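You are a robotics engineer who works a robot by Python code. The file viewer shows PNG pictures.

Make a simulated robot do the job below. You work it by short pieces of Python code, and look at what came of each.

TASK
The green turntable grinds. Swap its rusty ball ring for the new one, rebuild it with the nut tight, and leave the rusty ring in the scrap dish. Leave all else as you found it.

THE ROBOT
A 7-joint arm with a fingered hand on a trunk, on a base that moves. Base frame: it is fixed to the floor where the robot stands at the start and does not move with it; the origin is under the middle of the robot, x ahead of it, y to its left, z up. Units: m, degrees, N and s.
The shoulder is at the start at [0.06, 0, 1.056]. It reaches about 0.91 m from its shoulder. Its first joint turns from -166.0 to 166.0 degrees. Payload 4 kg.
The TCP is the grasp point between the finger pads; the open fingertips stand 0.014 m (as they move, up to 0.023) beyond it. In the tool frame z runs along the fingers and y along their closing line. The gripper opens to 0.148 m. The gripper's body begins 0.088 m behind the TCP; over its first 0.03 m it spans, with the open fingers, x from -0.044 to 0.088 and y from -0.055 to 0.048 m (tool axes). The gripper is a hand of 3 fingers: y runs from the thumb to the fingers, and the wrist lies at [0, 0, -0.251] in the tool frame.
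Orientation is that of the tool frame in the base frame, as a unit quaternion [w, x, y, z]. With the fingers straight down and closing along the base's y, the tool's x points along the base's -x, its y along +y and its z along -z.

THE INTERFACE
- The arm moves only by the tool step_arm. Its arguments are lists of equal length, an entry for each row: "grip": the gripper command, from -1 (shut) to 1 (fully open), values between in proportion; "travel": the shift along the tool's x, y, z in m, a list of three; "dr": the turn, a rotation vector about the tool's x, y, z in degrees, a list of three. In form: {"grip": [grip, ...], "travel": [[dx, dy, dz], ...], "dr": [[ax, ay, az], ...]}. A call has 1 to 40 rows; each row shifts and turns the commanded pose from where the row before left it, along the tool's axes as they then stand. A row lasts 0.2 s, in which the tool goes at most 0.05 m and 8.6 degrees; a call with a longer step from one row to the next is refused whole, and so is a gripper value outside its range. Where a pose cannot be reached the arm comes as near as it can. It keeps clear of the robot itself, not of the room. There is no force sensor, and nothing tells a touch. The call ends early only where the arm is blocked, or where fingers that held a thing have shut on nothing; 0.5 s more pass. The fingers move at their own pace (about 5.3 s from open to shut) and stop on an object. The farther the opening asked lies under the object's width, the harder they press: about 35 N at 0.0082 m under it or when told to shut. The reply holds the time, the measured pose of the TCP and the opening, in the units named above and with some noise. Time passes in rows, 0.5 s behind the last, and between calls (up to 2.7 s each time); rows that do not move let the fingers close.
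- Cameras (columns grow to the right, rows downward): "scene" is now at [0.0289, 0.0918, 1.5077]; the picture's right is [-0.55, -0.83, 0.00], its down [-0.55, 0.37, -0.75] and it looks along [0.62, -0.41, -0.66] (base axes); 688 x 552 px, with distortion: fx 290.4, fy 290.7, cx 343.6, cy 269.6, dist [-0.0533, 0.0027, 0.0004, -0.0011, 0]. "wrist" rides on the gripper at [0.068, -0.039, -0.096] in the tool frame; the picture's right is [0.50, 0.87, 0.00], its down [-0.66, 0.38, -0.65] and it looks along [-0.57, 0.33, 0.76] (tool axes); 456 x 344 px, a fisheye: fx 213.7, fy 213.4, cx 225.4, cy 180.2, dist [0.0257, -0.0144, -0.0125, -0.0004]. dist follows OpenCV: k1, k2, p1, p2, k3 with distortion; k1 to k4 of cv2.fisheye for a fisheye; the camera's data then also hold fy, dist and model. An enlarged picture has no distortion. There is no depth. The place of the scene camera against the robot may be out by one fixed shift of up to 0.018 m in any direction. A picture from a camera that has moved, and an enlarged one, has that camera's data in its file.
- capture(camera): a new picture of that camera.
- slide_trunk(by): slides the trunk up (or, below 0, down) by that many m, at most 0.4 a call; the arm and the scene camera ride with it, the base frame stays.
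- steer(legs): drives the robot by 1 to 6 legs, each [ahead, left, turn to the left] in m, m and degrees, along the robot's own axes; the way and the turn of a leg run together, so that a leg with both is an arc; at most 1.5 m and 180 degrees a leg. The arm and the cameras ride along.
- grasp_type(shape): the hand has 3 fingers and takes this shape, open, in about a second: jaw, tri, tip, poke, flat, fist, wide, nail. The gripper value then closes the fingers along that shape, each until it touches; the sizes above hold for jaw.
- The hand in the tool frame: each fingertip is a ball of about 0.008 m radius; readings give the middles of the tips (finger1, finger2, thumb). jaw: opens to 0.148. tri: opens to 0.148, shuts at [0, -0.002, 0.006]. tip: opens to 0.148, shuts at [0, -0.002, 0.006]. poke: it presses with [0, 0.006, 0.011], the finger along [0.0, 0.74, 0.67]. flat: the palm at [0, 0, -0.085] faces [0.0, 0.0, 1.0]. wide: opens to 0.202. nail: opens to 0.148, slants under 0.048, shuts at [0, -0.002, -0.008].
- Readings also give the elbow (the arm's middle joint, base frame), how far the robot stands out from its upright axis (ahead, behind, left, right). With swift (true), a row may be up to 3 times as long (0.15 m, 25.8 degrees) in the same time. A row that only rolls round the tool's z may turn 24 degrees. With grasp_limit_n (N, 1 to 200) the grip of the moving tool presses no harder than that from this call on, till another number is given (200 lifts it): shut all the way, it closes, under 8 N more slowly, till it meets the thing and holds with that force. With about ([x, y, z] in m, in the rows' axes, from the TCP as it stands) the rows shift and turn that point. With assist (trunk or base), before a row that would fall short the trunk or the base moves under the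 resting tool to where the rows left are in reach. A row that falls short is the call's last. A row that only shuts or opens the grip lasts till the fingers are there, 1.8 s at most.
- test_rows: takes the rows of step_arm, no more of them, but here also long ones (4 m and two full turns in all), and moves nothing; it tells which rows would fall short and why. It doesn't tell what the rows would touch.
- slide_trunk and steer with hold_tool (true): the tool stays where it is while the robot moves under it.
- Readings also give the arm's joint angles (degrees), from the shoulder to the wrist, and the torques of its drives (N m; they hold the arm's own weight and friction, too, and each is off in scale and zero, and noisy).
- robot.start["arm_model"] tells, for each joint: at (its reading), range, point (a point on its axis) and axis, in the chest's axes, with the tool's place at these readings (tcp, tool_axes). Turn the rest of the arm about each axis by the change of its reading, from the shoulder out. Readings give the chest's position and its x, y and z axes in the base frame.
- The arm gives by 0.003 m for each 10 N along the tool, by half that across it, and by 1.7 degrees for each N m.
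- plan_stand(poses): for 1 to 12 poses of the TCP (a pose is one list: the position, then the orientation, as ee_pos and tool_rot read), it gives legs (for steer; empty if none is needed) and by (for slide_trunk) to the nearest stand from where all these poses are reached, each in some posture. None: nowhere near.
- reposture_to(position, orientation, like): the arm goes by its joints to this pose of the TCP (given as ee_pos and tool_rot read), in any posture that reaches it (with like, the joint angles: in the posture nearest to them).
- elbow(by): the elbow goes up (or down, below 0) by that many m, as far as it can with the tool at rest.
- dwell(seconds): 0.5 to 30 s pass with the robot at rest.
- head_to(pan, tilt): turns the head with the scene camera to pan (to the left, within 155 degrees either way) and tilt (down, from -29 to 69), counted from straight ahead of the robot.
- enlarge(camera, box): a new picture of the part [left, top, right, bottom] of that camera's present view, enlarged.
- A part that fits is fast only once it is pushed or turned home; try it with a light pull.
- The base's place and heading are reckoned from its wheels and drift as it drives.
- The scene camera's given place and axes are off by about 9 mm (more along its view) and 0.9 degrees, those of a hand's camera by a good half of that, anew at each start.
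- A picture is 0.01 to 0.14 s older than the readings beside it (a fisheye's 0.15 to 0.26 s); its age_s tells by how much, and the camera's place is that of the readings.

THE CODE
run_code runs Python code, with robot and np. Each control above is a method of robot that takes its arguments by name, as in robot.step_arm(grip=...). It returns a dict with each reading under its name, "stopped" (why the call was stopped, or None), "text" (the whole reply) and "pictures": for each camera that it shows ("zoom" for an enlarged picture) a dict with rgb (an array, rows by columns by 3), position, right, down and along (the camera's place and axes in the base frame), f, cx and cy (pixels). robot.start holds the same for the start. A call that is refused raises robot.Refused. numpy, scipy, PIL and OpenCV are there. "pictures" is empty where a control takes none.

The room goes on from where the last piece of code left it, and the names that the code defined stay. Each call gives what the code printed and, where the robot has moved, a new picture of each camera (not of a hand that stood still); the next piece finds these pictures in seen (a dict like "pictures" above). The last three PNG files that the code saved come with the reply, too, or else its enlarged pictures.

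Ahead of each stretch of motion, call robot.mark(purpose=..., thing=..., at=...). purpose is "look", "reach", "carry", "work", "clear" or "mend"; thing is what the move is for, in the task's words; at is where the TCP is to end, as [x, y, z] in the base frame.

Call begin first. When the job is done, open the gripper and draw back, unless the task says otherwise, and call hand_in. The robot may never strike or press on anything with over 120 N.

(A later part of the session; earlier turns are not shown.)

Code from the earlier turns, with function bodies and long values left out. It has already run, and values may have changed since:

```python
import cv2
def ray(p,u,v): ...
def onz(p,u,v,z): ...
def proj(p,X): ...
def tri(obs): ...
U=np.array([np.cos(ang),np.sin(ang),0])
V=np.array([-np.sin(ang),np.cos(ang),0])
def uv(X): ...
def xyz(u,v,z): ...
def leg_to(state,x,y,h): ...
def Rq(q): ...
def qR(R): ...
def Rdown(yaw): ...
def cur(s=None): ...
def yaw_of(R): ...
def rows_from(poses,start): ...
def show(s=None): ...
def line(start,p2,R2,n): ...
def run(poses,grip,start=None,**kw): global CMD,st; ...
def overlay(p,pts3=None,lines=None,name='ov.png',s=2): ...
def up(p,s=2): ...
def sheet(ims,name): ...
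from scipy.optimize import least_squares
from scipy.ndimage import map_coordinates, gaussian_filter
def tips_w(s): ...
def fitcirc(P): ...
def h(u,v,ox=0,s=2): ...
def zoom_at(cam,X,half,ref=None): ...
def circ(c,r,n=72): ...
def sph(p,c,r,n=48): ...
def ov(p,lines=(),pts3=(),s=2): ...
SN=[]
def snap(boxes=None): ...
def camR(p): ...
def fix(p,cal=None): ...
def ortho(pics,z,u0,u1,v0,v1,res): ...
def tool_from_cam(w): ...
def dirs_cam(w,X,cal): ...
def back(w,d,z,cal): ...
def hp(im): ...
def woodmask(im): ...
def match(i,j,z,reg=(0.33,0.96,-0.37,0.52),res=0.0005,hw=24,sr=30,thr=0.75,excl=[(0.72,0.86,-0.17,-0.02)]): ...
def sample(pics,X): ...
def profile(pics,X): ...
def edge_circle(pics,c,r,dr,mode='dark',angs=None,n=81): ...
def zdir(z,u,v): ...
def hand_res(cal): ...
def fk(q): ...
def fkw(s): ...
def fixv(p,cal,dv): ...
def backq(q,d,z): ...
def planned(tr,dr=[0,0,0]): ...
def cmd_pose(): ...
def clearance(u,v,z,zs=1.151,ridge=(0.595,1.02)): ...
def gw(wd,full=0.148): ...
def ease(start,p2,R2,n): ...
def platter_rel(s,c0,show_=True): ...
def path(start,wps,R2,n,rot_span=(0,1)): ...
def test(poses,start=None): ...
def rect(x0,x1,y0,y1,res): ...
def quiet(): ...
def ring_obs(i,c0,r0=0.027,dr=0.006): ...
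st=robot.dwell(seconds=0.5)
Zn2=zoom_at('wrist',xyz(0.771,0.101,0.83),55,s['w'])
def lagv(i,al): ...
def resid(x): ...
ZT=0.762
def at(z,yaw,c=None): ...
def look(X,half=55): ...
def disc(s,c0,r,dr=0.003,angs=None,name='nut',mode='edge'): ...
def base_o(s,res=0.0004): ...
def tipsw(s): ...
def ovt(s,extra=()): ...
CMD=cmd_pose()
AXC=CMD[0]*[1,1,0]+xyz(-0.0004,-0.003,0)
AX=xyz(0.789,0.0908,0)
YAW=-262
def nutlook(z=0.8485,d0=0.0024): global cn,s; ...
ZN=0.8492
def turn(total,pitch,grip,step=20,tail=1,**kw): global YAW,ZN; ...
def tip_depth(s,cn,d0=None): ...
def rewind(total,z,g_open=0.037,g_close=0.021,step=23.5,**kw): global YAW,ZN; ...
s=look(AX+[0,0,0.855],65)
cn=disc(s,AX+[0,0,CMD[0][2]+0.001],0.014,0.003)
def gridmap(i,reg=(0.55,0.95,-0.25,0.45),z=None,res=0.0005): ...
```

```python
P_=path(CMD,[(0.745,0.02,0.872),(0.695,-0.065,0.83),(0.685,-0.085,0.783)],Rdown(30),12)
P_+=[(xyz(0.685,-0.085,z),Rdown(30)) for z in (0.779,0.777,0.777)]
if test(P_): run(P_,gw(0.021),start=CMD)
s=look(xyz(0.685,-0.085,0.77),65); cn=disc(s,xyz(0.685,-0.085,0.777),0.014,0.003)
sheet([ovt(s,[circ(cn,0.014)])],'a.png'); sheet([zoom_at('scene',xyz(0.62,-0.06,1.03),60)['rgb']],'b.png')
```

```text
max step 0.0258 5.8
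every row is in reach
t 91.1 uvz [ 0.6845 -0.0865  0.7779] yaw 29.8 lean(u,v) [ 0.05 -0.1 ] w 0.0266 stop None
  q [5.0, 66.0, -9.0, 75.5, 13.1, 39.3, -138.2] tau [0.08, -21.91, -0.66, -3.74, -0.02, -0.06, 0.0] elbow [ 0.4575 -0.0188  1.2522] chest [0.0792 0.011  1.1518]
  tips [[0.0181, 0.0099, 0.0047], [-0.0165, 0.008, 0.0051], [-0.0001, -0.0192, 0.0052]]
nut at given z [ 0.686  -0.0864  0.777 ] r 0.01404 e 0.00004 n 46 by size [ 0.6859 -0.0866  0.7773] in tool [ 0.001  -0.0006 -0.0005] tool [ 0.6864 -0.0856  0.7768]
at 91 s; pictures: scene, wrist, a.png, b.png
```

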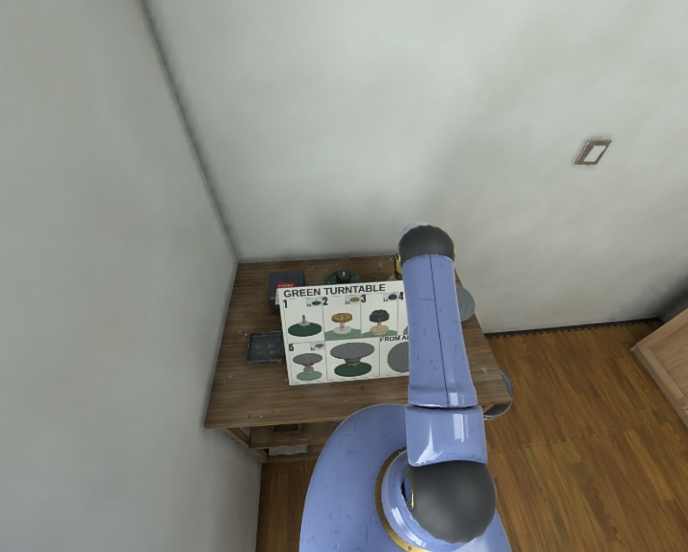

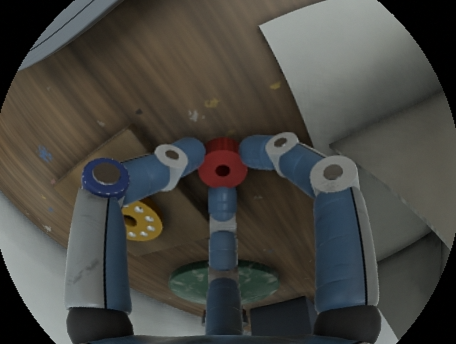

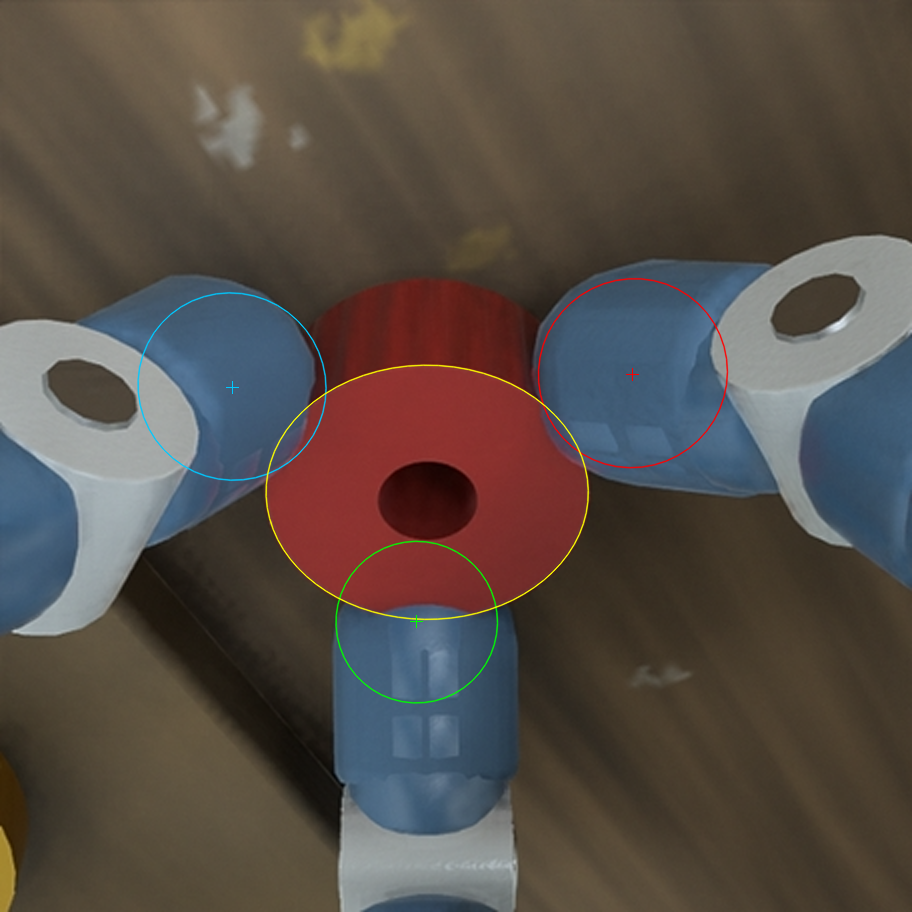

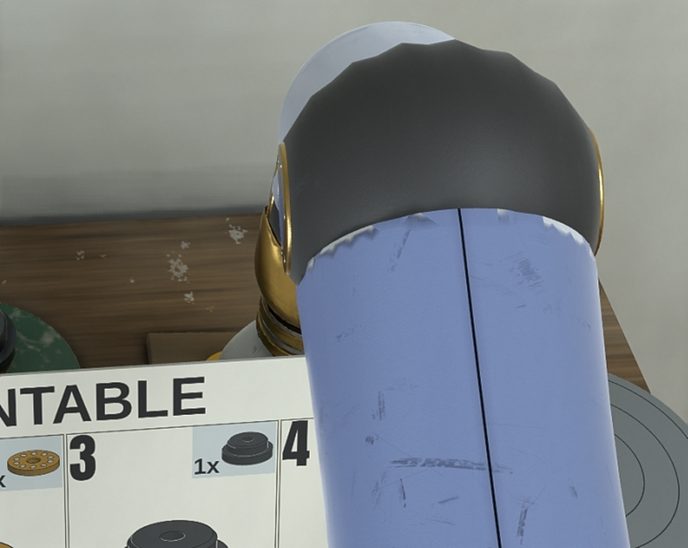

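```python
def coax(zp,axis,near,left,right,ox=0):
    z=fix(zp)
    def res(x):
        C=proj(z,circ(axis*[1,1,0]+[0,0,x[0]],x[1],720))*2+0.5
        return [C[:,1].min()-near,(C[:,0].max()-C[:,0].min())-(right-left)]
    return least_squares(res,[0.82,0.025],x_scale=0.001).x
ax=xyz(0.7699,0.1002,0)
print('hub top',coax(Zn2,ax,283,239,685),'chamfer',coax(Zn2,ax,232,222,702),'boss foot',coax(Zn2,ax,206,226,698),'flange top',coax(Zn2,ax,136,169,751),'flange bot',coax(Zn2,ax,101,180,738))
run([(xyz(0.685,-0.085,0.7753),Rdown(30))],gw(0.021),start=CMD)
robot.mark(purpose="clear",thing="nut",at=xyz(0.685,-0.085,0.80).tolist())
run([CMD,(xyz(0.685,-0.085,0.785),Rdown(30)),(xyz(0.685,-0.085,0.80),Rdown(30)),(xyz(0.685,-0.085,0.80),Rdown(30))],gw(0.04),start=CMD)
s=look(xyz(0.685,-0.085,0.77)); NUT_PARK=disc(s,xyz(0.686,-0.0865,0.7755),0.014,0.003)
robot.mark(purpose="reach",thing="hub of the green turntable",at=at(0.835,0)[0].tolist())
c0=uv(AXC)
P_=path(CMD,[(0.70,-0.055,0.845),(0.745,0.02,0.873),(c0[0],c0[1],0.868)],Rdown(60),11); P_+=[P_[-1]]
if test(P_): run(P_,list(np.linspace(gw(0.044),gw(0.066),8))+[gw(0.066)]*4,start=CMD)
s=look(AX+[0,0,0.83],65); z=fix(s['z'])
Pt,fc=edge_circle([z],AX+[0,0,0.8462],0.003,0.0022,mode='edge'); print('spindle tip',uv(fc[0]),fc[1:],uv(tool_from_cam(s['w'])[0]))
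sheet([ov(z,[circ(fc[0],0.003)])],'a.png')
```

```text
hub top [0.8331 0.0208] chamfer [0.8274 0.023 ] boss foot [0.8217 0.0233] flange top [0.8201 0.0289] flange bot [0.8104 0.029 ]
t 91.6 uvz [ 0.6851 -0.0851  0.7751] yaw 29.8 lean(u,v) [ 0.05 -0.1 ] w 0.0266 stop None
  q [4.9, 66.2, -9.0, 75.4, 13.1, 39.2, -138.1] tau [-0.15, -21.72, -0.7, -3.8, -0.01, 0.01, 0.01] elbow [ 0.4616 -0.0202  1.2541] chest [0.0792 0.011  1.1519]
  tips [[0.0181, 0.0099, 0.0047], [-0.0165, 0.008, 0.0051], [-0.0001, -0.0192, 0.0052]]
t 93.4 uvz [ 0.6846 -0.0848  0.8   ] yaw 30.0 lean(u,v) [ 0.2  -0.15] w 0.0406 stop None
  q [4.8, 62.9, -9.0, 77.4, 12.5, 40.4, -137.9] tau [-0.11, -20.42, -1.16, -4.42, -0.03, 0.06, -0.01] elbow [ 0.4534 -0.0186  1.2743] chest [0.0791 0.0111 1.1518]
  tips [[0.024, 0.0138, 0.0063], [-0.0235, 0.0136, 0.0052], [0.0001, -0.0279, 0.006]]
nut at given z [ 0.6853 -0.0865  0.7755] r 0.01431 e 0.00025 n 55 by size [ 0.6844 -0.0879  0.778 ] in tool [ 0.0031 -0.0028  0.0211] tool [ 0.6855 -0.0839  0.7992]
max step 0.0266 3.4
every row is in reach
t 96.0 uvz [0.7868 0.0928 0.868 ] yaw 59.9 lean(u,v) [-0.17 -0.15] w 0.0663 stop None
  q [-8.0, 76.7, -4.3, 33.0, 4.3, 70.5, -144.0] tau [0.19, -24.18, -0.23, -5.33, -0.05, -0.07, -0.02] elbow [0.4706 0.0571 1.1944] chest [0.0794 0.0113 1.1519]
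  tips [[0.0354, 0.0202, 0.0061], [-0.0349, 0.0194, 0.006], [-0.0001, -0.0407, 0.0052]]
spindle tip [0.7896 0.0891 0.8462] (np.float64(0.003251195909528765), np.float64(0.00029031532697754435)) [0.7882 0.0942 0.8692]
at 96 s; pictures: scene, wrist, a.png
```

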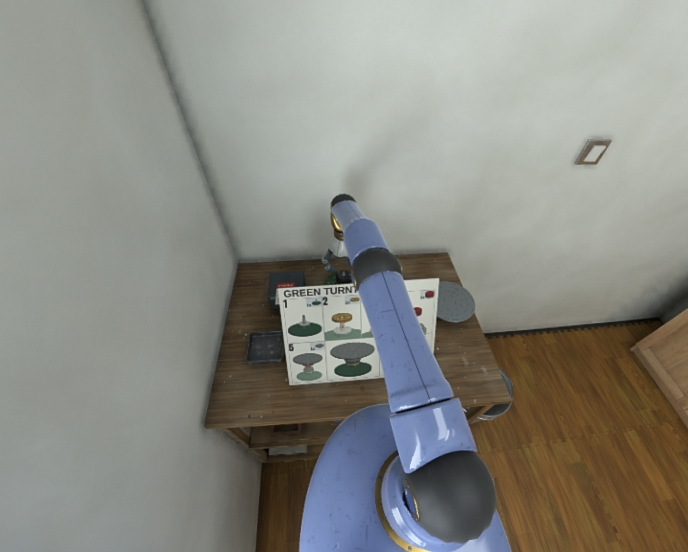

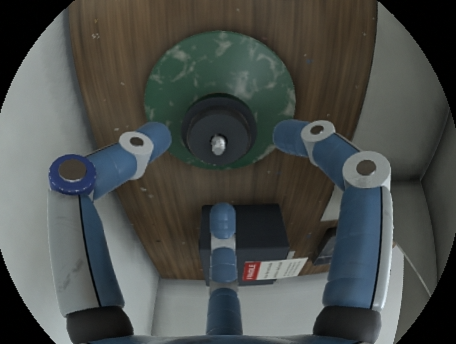

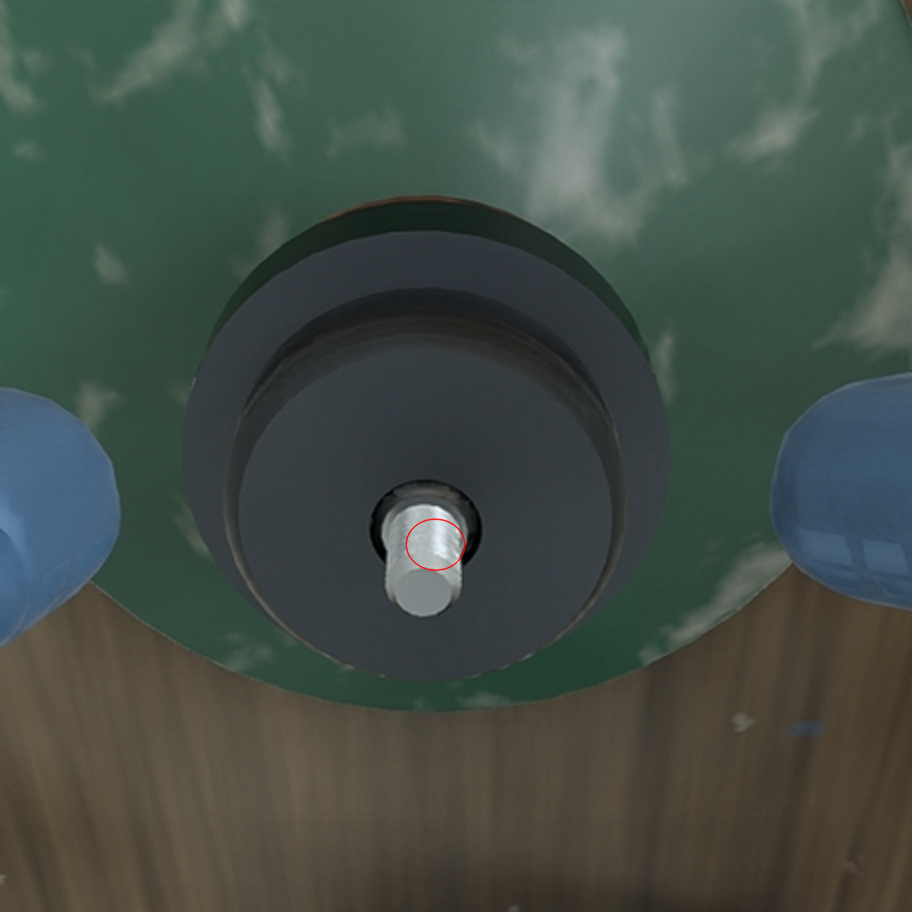

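```python
print(uv(onz(z,*h(425,592),0.8462)))
AXC=xyz(0.7884,0.0908,0)
P_=[at(z_,60) for z_ in (0.86,0.846,0.833,0.826,0.8232)]; P_+=[P_[-1]]*2
if test(P_): run(P_,[gw(0.073)]*4+[gw(0.069),gw(0.05),gw(0.05)],start=CMD,grasp_limit_n=14)
s=look(AX+[0,0,0.825],75); ch=disc(s,AX+[0,0,0.820],0.029,0.003,name='hub flange')
sheet([ovt(s,[circ(ch,0.029)]),base_o(s)],'a.png')
```

```text
[0.7908 0.0948 0.8462]
max step 0.014 0.0
every row is in reach
t 98.5 uvz [0.7893 0.0893 0.823 ] yaw 59.9 lean(u,v) [-0.17 -0.15] w 0.0542 stop None
  q [-7.4, 83.5, -3.9, 27.1, 4.1, 69.6, -143.9] tau [-0.15, -24.9, -0.22, -6.2, -0.06, -0.17, 0.01] elbow [0.4762 0.0555 1.1538] chest [0.0793 0.0111 1.1519]
  tips [[0.0291, 0.017, 0.005], [-0.0301, 0.0173, 0.0047], [0.0002, -0.0331, 0.0049]]
hub flange at given z [0.7894 0.0911 0.82  ] r 0.02879 e 0.00046 n 59 by size [0.7894 0.0917 0.8193] in tool [0.0001 0.0008 0.003 ] tool [0.7902 0.0914 0.8223]
at 99 s; pictures: scene, wrist, a.png
```

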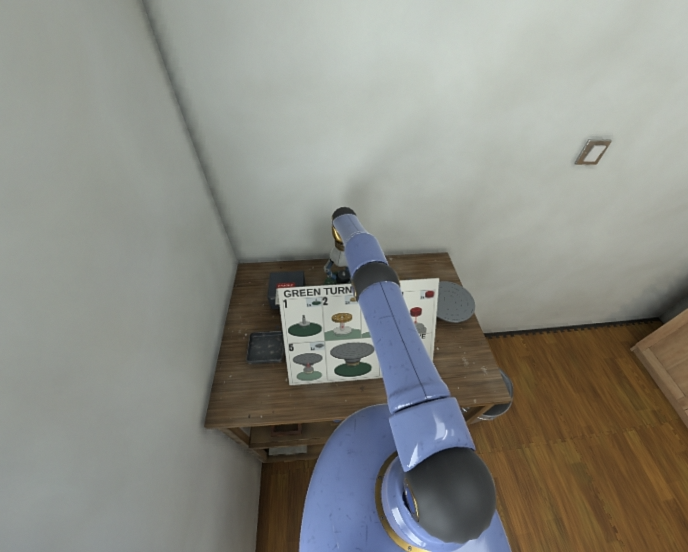

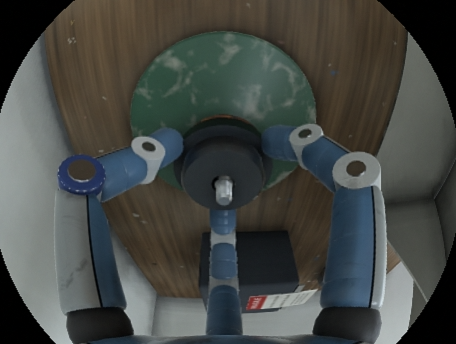

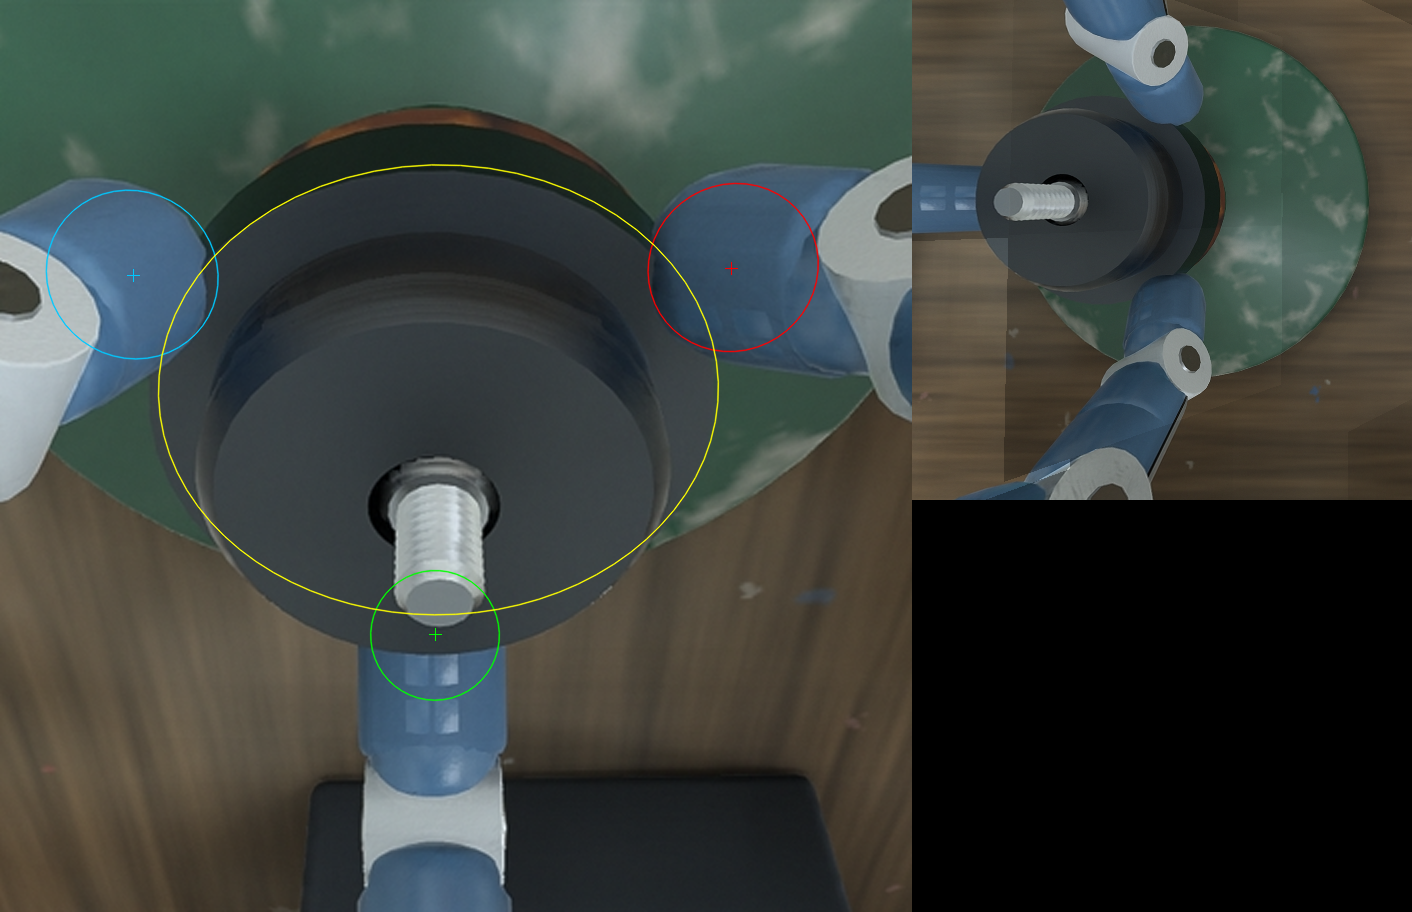

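```python
tgt=xyz(0.7675,0.1018,0.8232)
robot.mark(purpose="mend",thing="green turntable",at=tgt.tolist())
P_=ease(CMD,tgt,Rdown(60),7); P_+=[P_[-1]]
run(P_,gw(0.05),start=CMD)
AX=xyz(0.771,0.1005,0)
s=look(AX+[0,0,0.825],75); ch=disc(s,AX+[0,0,0.8331],0.0208,0.002,name='hub top')
sheet([ovt(s,[circ(ch,0.0208)]),np.vstack([base_o(s,0.00045),base_o(SN[11],0.00045)])],'a.png')
```

```text
t 100.2 uvz [0.771  0.0989 0.8231] yaw 59.9 lean(u,v) [ 0.31 -0.18] w 0.0555 stop None
  q [-9.0, 75.5, -3.8, 43.8, 3.8, 60.5, -143.2] tau [-4.46, -21.6, 2.96, -3.3, 1.4, 2.22, -0.03] elbow [0.4729 0.0614 1.2007] chest [0.0809 0.0094 1.1521]
  tips [[0.0268, 0.0126, 0.0058], [-0.0284, 0.0139, 0.0051], [0.0, -0.0383, 0.0061]]
hub top at given z [0.7709 0.1005 0.8331] r 0.02104 e 0.00048 n 60 by size [0.7709 0.0996 0.8341] in tool [ 0.0003  0.0011 -0.0113] tool [0.772  0.0993 0.8228]
at 100 s; pictures: scene, wrist, a.png
```

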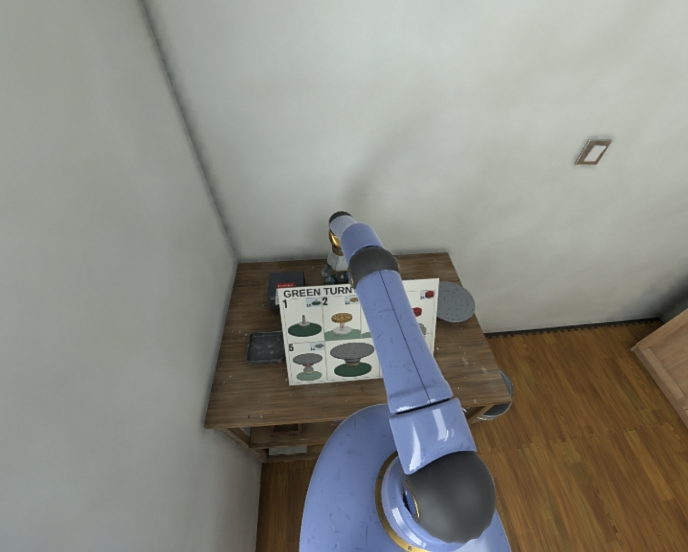

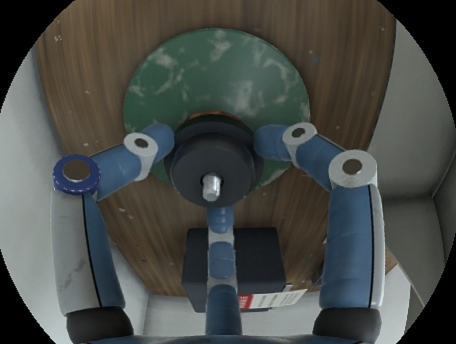

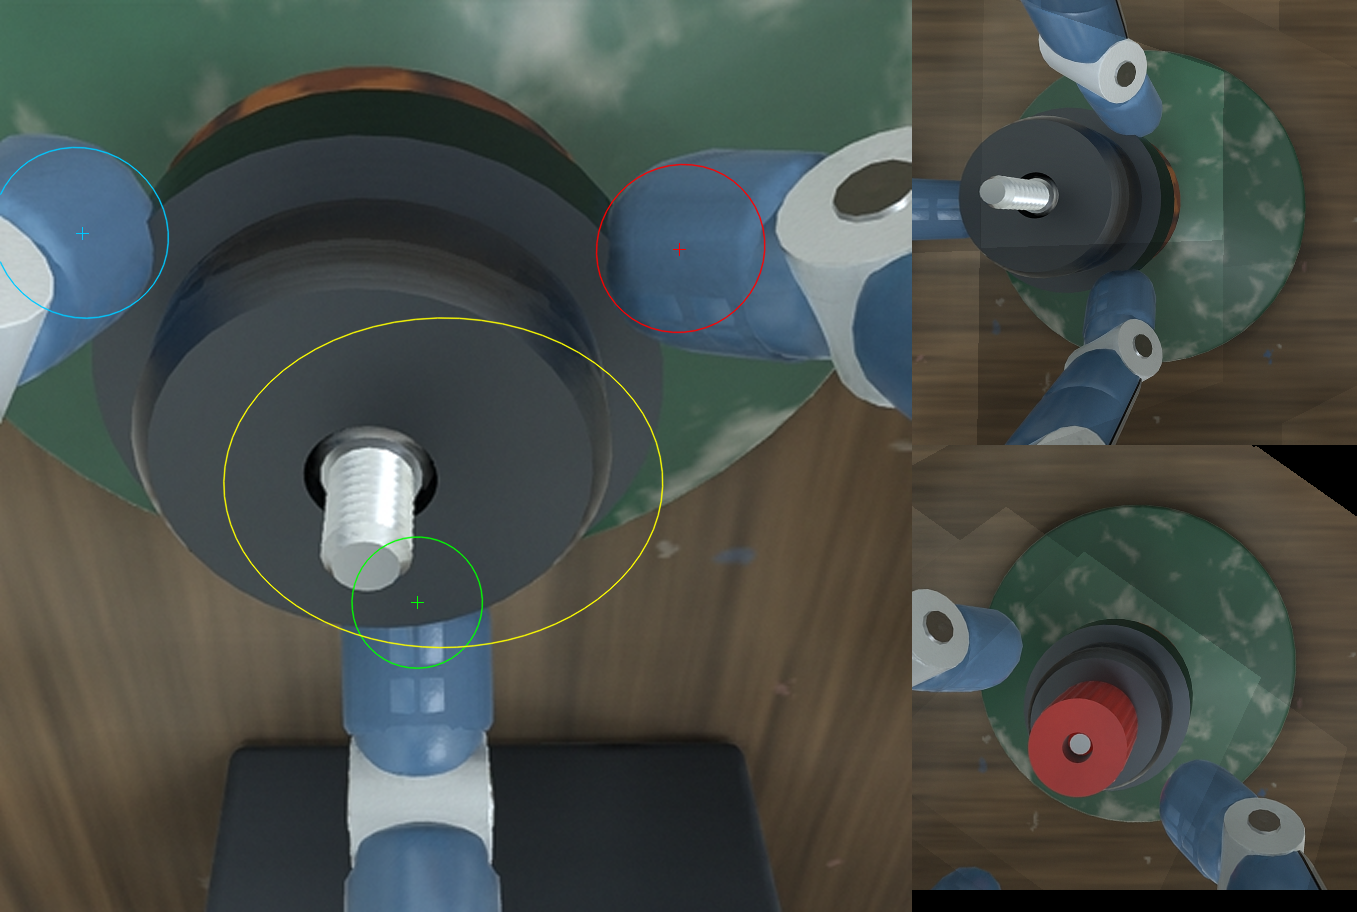

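```python
print(uv(onz(fix(s['z']),*h(366,566),0.8462)))
P_=ease(CMD,xyz(0.7612,0.1052,0.8232),Rdown(60),3); P_+=ease(P_[-1],xyz(0.7702,0.1005,0.8232),Rdown(60),3); P_+=[P_[-1]]*2
run(P_,gw(0.05),start=CMD)
s=look(AX+[0,0,0.825],75)
def spindle_tip(s,c0,zt=0.8462,rad=0.008):
    # far arc of the bright tip disc against what lies behind it
    z=fix(s['z']); o=z['position']; hd=(c0-o)*[1,1,0]; hd/=np.linalg.norm(hd); a0=np.arctan2(hd[1],hd[0]); a_=a0+np.radians(np.arange(-55,56,5)); E=np.c_[np.cos(a_),np.sin(a_),0*a_]
    g=gaussian_filter(z['rgb'].astype(float).mean(2),0.8); c=c0*[1,1,0]+[0,0,zt]
    for r_,stp in ((rad,0.0002),(0.0004,0.00004)):
        gx=np.arange(-r_,r_+1e-9,stp); G=np.array([[a,b,0] for a in gx for b in gx]); f=lambda r: map_coordinates(g,proj(z,(c+G[:,None]+r*E[None]).reshape(-1,3))[:,::-1].T,order=1).reshape(len(G),-1)
        c=c+G[np.minimum(f(0.0028)-f(0.0032),60).mean(1).argmax()]
    p,R=tool_from_cam(s['w']); print('spindle',uv(c),'from tool',uv(c-p),'tool',uv(p)); return c
ct=spindle_tip(s,AX); ch=disc(s,ct*[1,1,0]+[0,0,0.8331],0.0208,0.001,name='hub top')
sheet([ovt(s,[circ(ch,0.0208),circ(ct,0.003)]),np.vstack([base_o(s,0.00045),base_o(SN[11],0.00045)])],'a.png')
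```

```text
[0.7775 0.0961 0.8462]
t 102.1 uvz [0.7688 0.1002 0.8219] yaw 59.9 lean(u,v) [-0.16  0.01] w 0.0549 stop None
  q [-8.9, 76.0, -3.5, 42.8, 3.8, 61.4, -143.2] tau [-1.19, -25.34, 0.38, -6.39, 0.39, -0.5, 0.0] elbow [0.4723 0.064  1.1976] chest [0.0789 0.0092 1.1517]
  tips [[0.0285, 0.014, 0.0052], [-0.0296, 0.0158, 0.005], [0.0004, -0.0358, 0.0051]]
spindle [0.7726 0.1001 0.8462] from tool [ 0.0026 -0.001   0.0225] tool [0.77   0.1012 0.8237]
hub top at given z [0.7728 0.1011 0.8331] r 0.02110 e 0.00007 n 45 by size [0.7727 0.1    0.8343] in tool [-0.0003 -0.0029 -0.0106] tool [0.77   0.1012 0.8237]
at 102 s; pictures: scene, wrist, a.png
```

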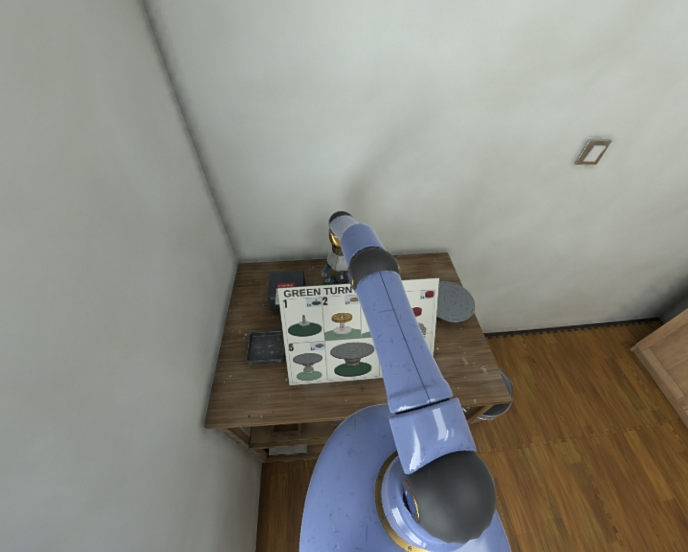

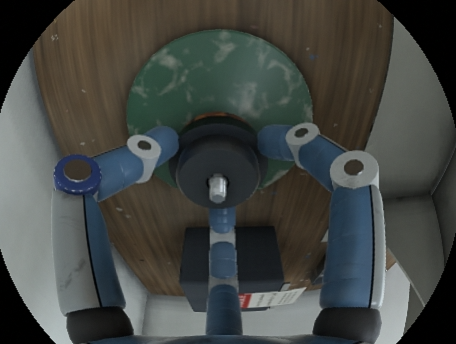

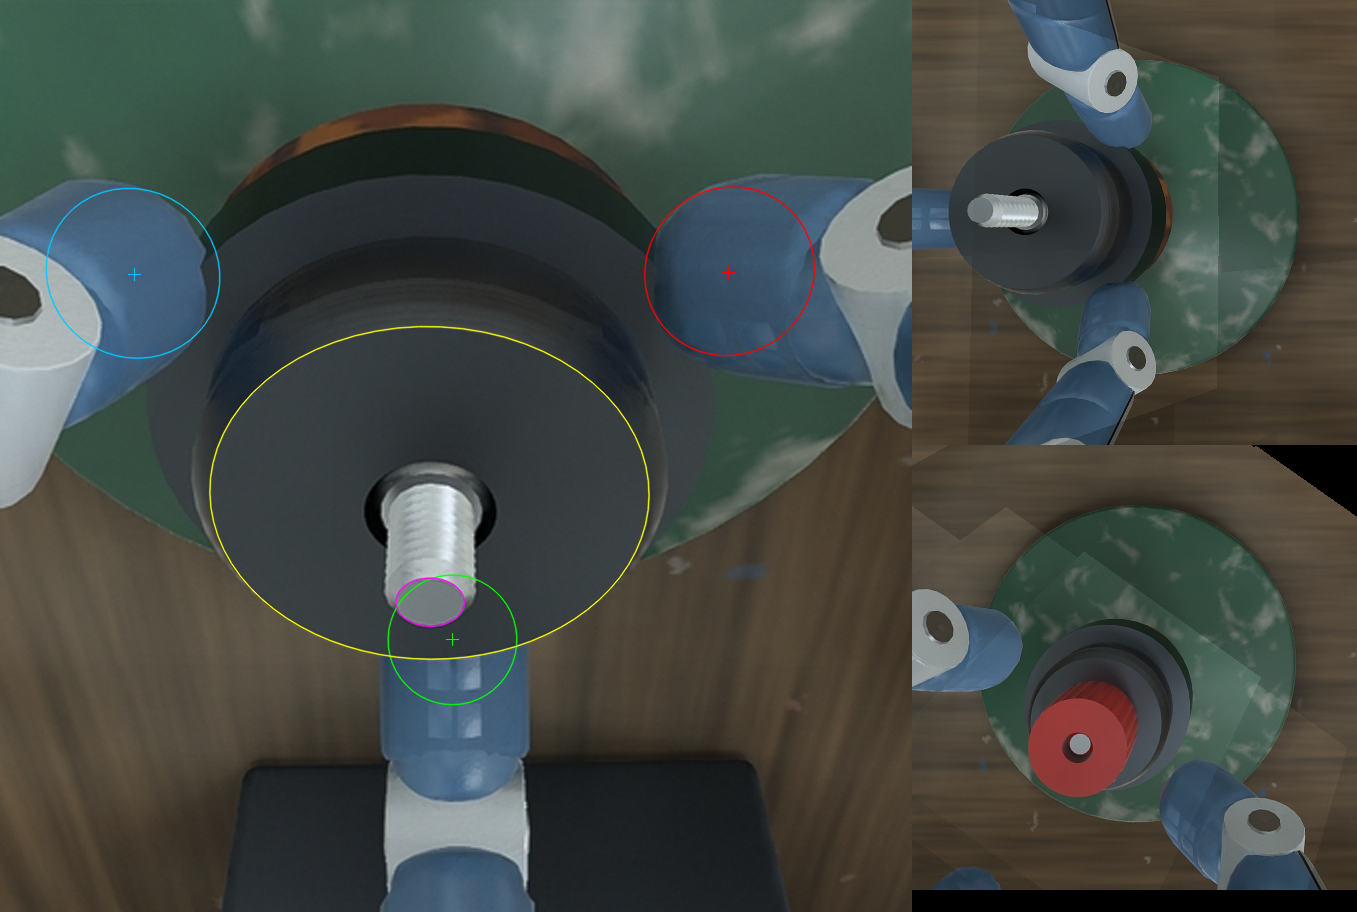

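```python
AX=xyz(0.7727,0.1003,0); AXC=xyz(0.7718,0.0997,0)
robot.mark(purpose="carry",thing="hub of the green turntable",at=xyz(0.69,0.005,0.774).tolist())
P_=[at(z_,60) for z_ in (0.8245,0.829,0.837,0.847,0.858,0.868,0.873,0.873)]
run(P_,gw(0.05),start=CMD)
s=look(AX+[0,0,0.85],75); ch=disc(s,AX+[0,0,0.8828],0.021,0.0015,name='hub top')
sheet([ovt(s,[circ(ch,0.021)])],'a.png')
```

```text
t 104.0 uvz [0.7715 0.1003 0.875 ] yaw 59.9 lean(u,v) [-0.09 -0.08] w 0.0549 stop None
  q [-8.8, 70.7, -3.2, 44.2, 3.3, 65.2, -143.1] tau [0.05, -23.53, -0.16, -5.86, -0.07, 0.06, -0.01] elbow [0.4653 0.0602 1.2282] chest [0.079  0.0094 1.1517]
  tips [[0.0285, 0.014, 0.0052], [-0.0301, 0.0151, 0.0049], [0.0004, -0.0358, 0.0051]]
hub top at given z [0.7729 0.1002 0.8828] r 0.02090 e 0.00047 n 60 by size [0.7729 0.1006 0.8824] in tool [ 0.001  -0.0004 -0.009 ] tool [0.7731 0.1016 0.8734]
at 104 s; pictures: scene, wrist, a.png
```

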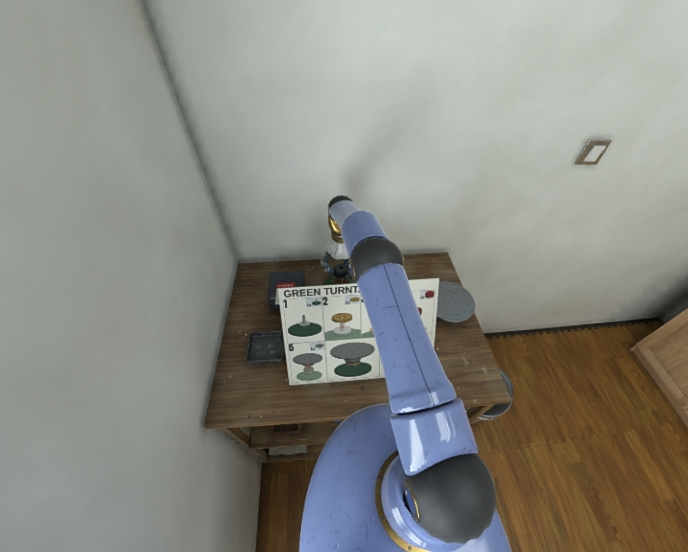

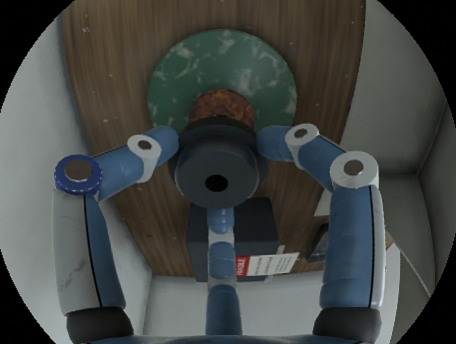

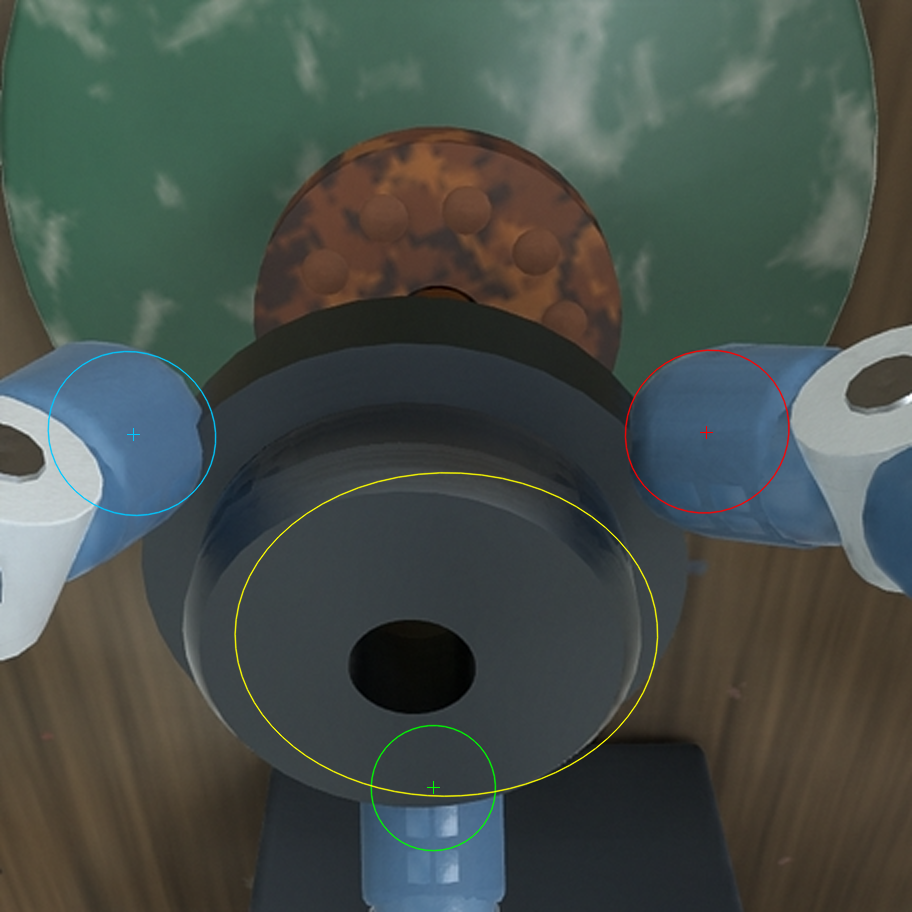

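```python
def find_circle(s,c0,r,span=0.006,angs=None):
    z=fix(s['z']); g=gaussian_filter(z['rgb'].astype(float),(0.8,0.8,0)); a_=np.radians(np.arange(0,360,8) if angs is None else angs); E=np.outer(np.cos(a_),U)+np.outer(np.sin(a_),V)
    gx=np.arange(-span,span+1e-9,0.0003); G=np.array([[a,b,0] for a in gx for b in gx]); best=(-1,None,None)
    for rr in r*np.array([0.97,0.985,1,1.015,1.03]):
        def f(r_):
            q=proj(z,(c0+G[:,None]+r_*E[None]).reshape(-1,3))[:,::-1].T
            return np.stack([map_coordinates(g[...,k],q,order=1) for k in range(3)],1).reshape(len(G),-1,3)
        sc=np.minimum(np.linalg.norm(f(rr-0.0003)-f(rr+0.0003),axis=2),25).mean(1)
        if sc.max()>best[0]: best=(sc.max(),c0+G[sc.argmax()],rr)
    return z['position']+(best[1]-z['position'])*r/best[2]
def locate(s,c0,r,name,span=0.006,angs=None):
    return disc(s,find_circle(s,c0,r,span,angs),r,0.0008,angs=angs,name=name)
ch=locate(s,ch,0.021,'hub top')
P_=path(CMD,[(0.735,0.055,0.868),(0.698,0.013,0.83),(0.688,0.005,0.781)],Rdown(30),10)
P_+=[(xyz(0.688,0.005,z),Rdown(30)) for z in (0.777,0.7745,0.7745)]
if test(P_): run(P_,gw(0.05),start=CMD)
s=look(xyz(0.69,0.005,0.775),75); ch=locate(s,xyz(0.69,0.003,0.7843),0.021,'hub top')
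sheet([ovt(s,[circ(ch,0.021)])],'a.png')
```

```text
hub top at given z [0.7762 0.1013 0.8837] r 0.02085 e 0.00024 n 57 by size [0.7762 0.1018 0.8831] in tool [-0.0018 -0.0027 -0.0097] tool [0.7731 0.1016 0.8734]
max step 0.0226 3.8
every row is in reach
t 106.6 uvz [0.6877 0.0046 0.7744] yaw 30.1 lean(u,v) [0. 0.] w 0.0546 stop None
  q [-4.1, 65.7, -8.4, 76.9, 12.3, 38.3, -128.5] tau [-0.19, -21.83, -0.73, -3.85, -0.02, -0.06, -0.04] elbow [0.4606 0.0323 1.2583] chest [0.0789 0.0093 1.1518]
  tips [[0.0285, 0.014, 0.0052], [-0.0301, 0.0151, 0.0049], [0.0004, -0.0358, 0.0051]]
hub top at given z [0.6913 0.004  0.7843] r 0.02093 e 0.00007 n 48 by size [0.6914 0.0042 0.784 ] in tool [-0.0014 -0.003  -0.0098] tool [0.6887 0.0061 0.7742]
at 107 s; pictures: scene, wrist, a.png
```

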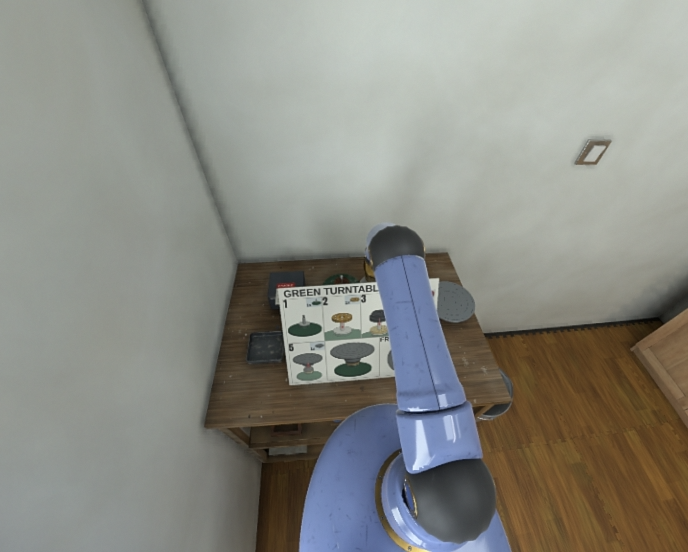

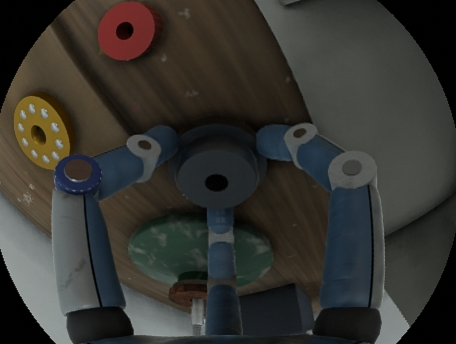

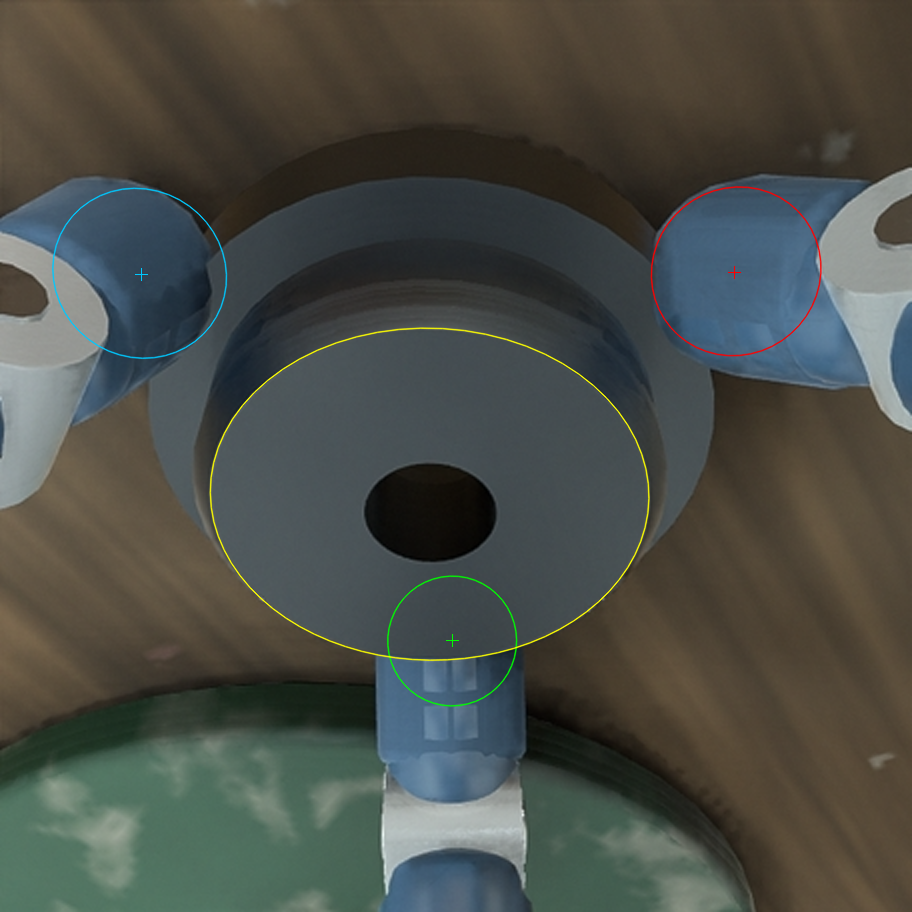

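```python
Zside=fix(zoom_at('wrist',AX+[0,0,0.81],42,s['w']))
s2=dict(s); s2['z']=zoom_at('wrist',xyz(0.686,-0.087,0.775),35,s['w']); NUT_PARK=locate(s2,xyz(0.686,-0.087,0.7755),0.014,'nut')
robot.mark(purpose="clear",thing="hub of the green turntable",at=xyz(0.689,0.004,0.805).tolist())
P_=[(xyz(0.688,0.005,0.7738),Rdown(30))]*2+[(xyz(0.689,0.004,z),Rdown(30)) for z in (0.785,0.805,0.805,0.805)]
run(P_,[gw(0.05)]+[gw(0.071)]*5,start=CMD)
s=look(xyz(0.69,0.005,0.775),65); HUB_PARK=locate(s,xyz(0.691,0.004,0.7835),0.021,'hub top')
robot.mark(purpose="reach",thing="rusty ball ring",at=at(0.811,0)[0].tolist())
c0=uv(AXC)
P_=path(CMD,[(0.70,0.02,0.845),(0.735,0.06,0.872),(c0[0],c0[1],0.866)],Rdown(30),8); P_+=[at(0.852,30),at(0.842,30),at(0.842,30),at(0.842,30)]
if test(P_): run(P_,gw(0.071),start=CMD)
s=look(AX+[0,0,0.82],65); cr=locate(s,AX+[0,0,0.809],0.027,'rusty ring'); ct=spindle_tip(s,AX,rad=0.004)
sheet([ovt(s,[circ(cr,0.027),circ(ct,0.003)]),ov(Zside,[circ(AX+[0,0,0.809],0.027),circ(AX+[0,0,0.802],0.027),circ(AX+[0,0,0.8462],0.003)])],'a.png')
```

```text
nut at given z [ 0.6851 -0.0841  0.7741] r 0.01412 e 0.00003 n 60 by size [ 0.6848 -0.0839  0.7749] in tool [ 0.0484 -0.076  -0.0006] tool [0.6887 0.0061 0.7742]
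t 108.7 uvz [0.689  0.0052 0.8059] yaw 30.1 lean(u,v) [ 0.15 -0.05] w 0.0726 stop None
  q [-5.2, 61.8, -10.0, 78.7, 13.5, 40.6, -129.4] tau [-0.22, -20.36, -1.03, -4.35, -0.07, 0.09, 0.04] elbow [0.4514 0.0366 1.2798] chest [0.0791 0.0094 1.1514]
  tips [[0.0381, 0.0221, 0.006], [-0.0381, 0.0219, 0.0057], [-0.0003, -0.0439, 0.0064]]
hub top at given z [0.692  0.0042 0.7835] r 0.02099 e 0.00005 n 52 by size [0.692  0.0042 0.7834] in tool [-0.0007 -0.0032  0.0212] tool [0.6896 0.0067 0.8046]
max step 0.0254 0.0
every row is in reach
t 111.2 uvz [0.7721 0.1001 0.8431] yaw 30.1 lean(u,v) [ 0.15 -0.05] w 0.0721 stop None
  q [-11.2, 74.4, -10.1, 43.1, 10.9, 63.2, -116.0] tau [-0.4, -23.77, -0.86, -5.17, 0.02, -0.06, -0.02] elbow [0.4666 0.0709 1.2061] chest [0.0789 0.0094 1.1514]
  tips [[0.0381, 0.0221, 0.006], [-0.0381, 0.0219, 0.0057], [-0.0003, -0.0439, 0.0064]]
rusty ring at given z [0.7728 0.1014 0.809 ] r 0.02710 e 0.00006 n 48 by size [0.7727 0.1011 0.8095] in tool [ 0.0001 -0.0009  0.0321] tool [0.7724 0.1019 0.8416]
spindle [0.7719 0.1008 0.8462] from tool [-0.0004 -0.0011  0.0046] tool [0.7724 0.1019 0.8416]
at 111 s; pictures: scene, wrist, a.png
```

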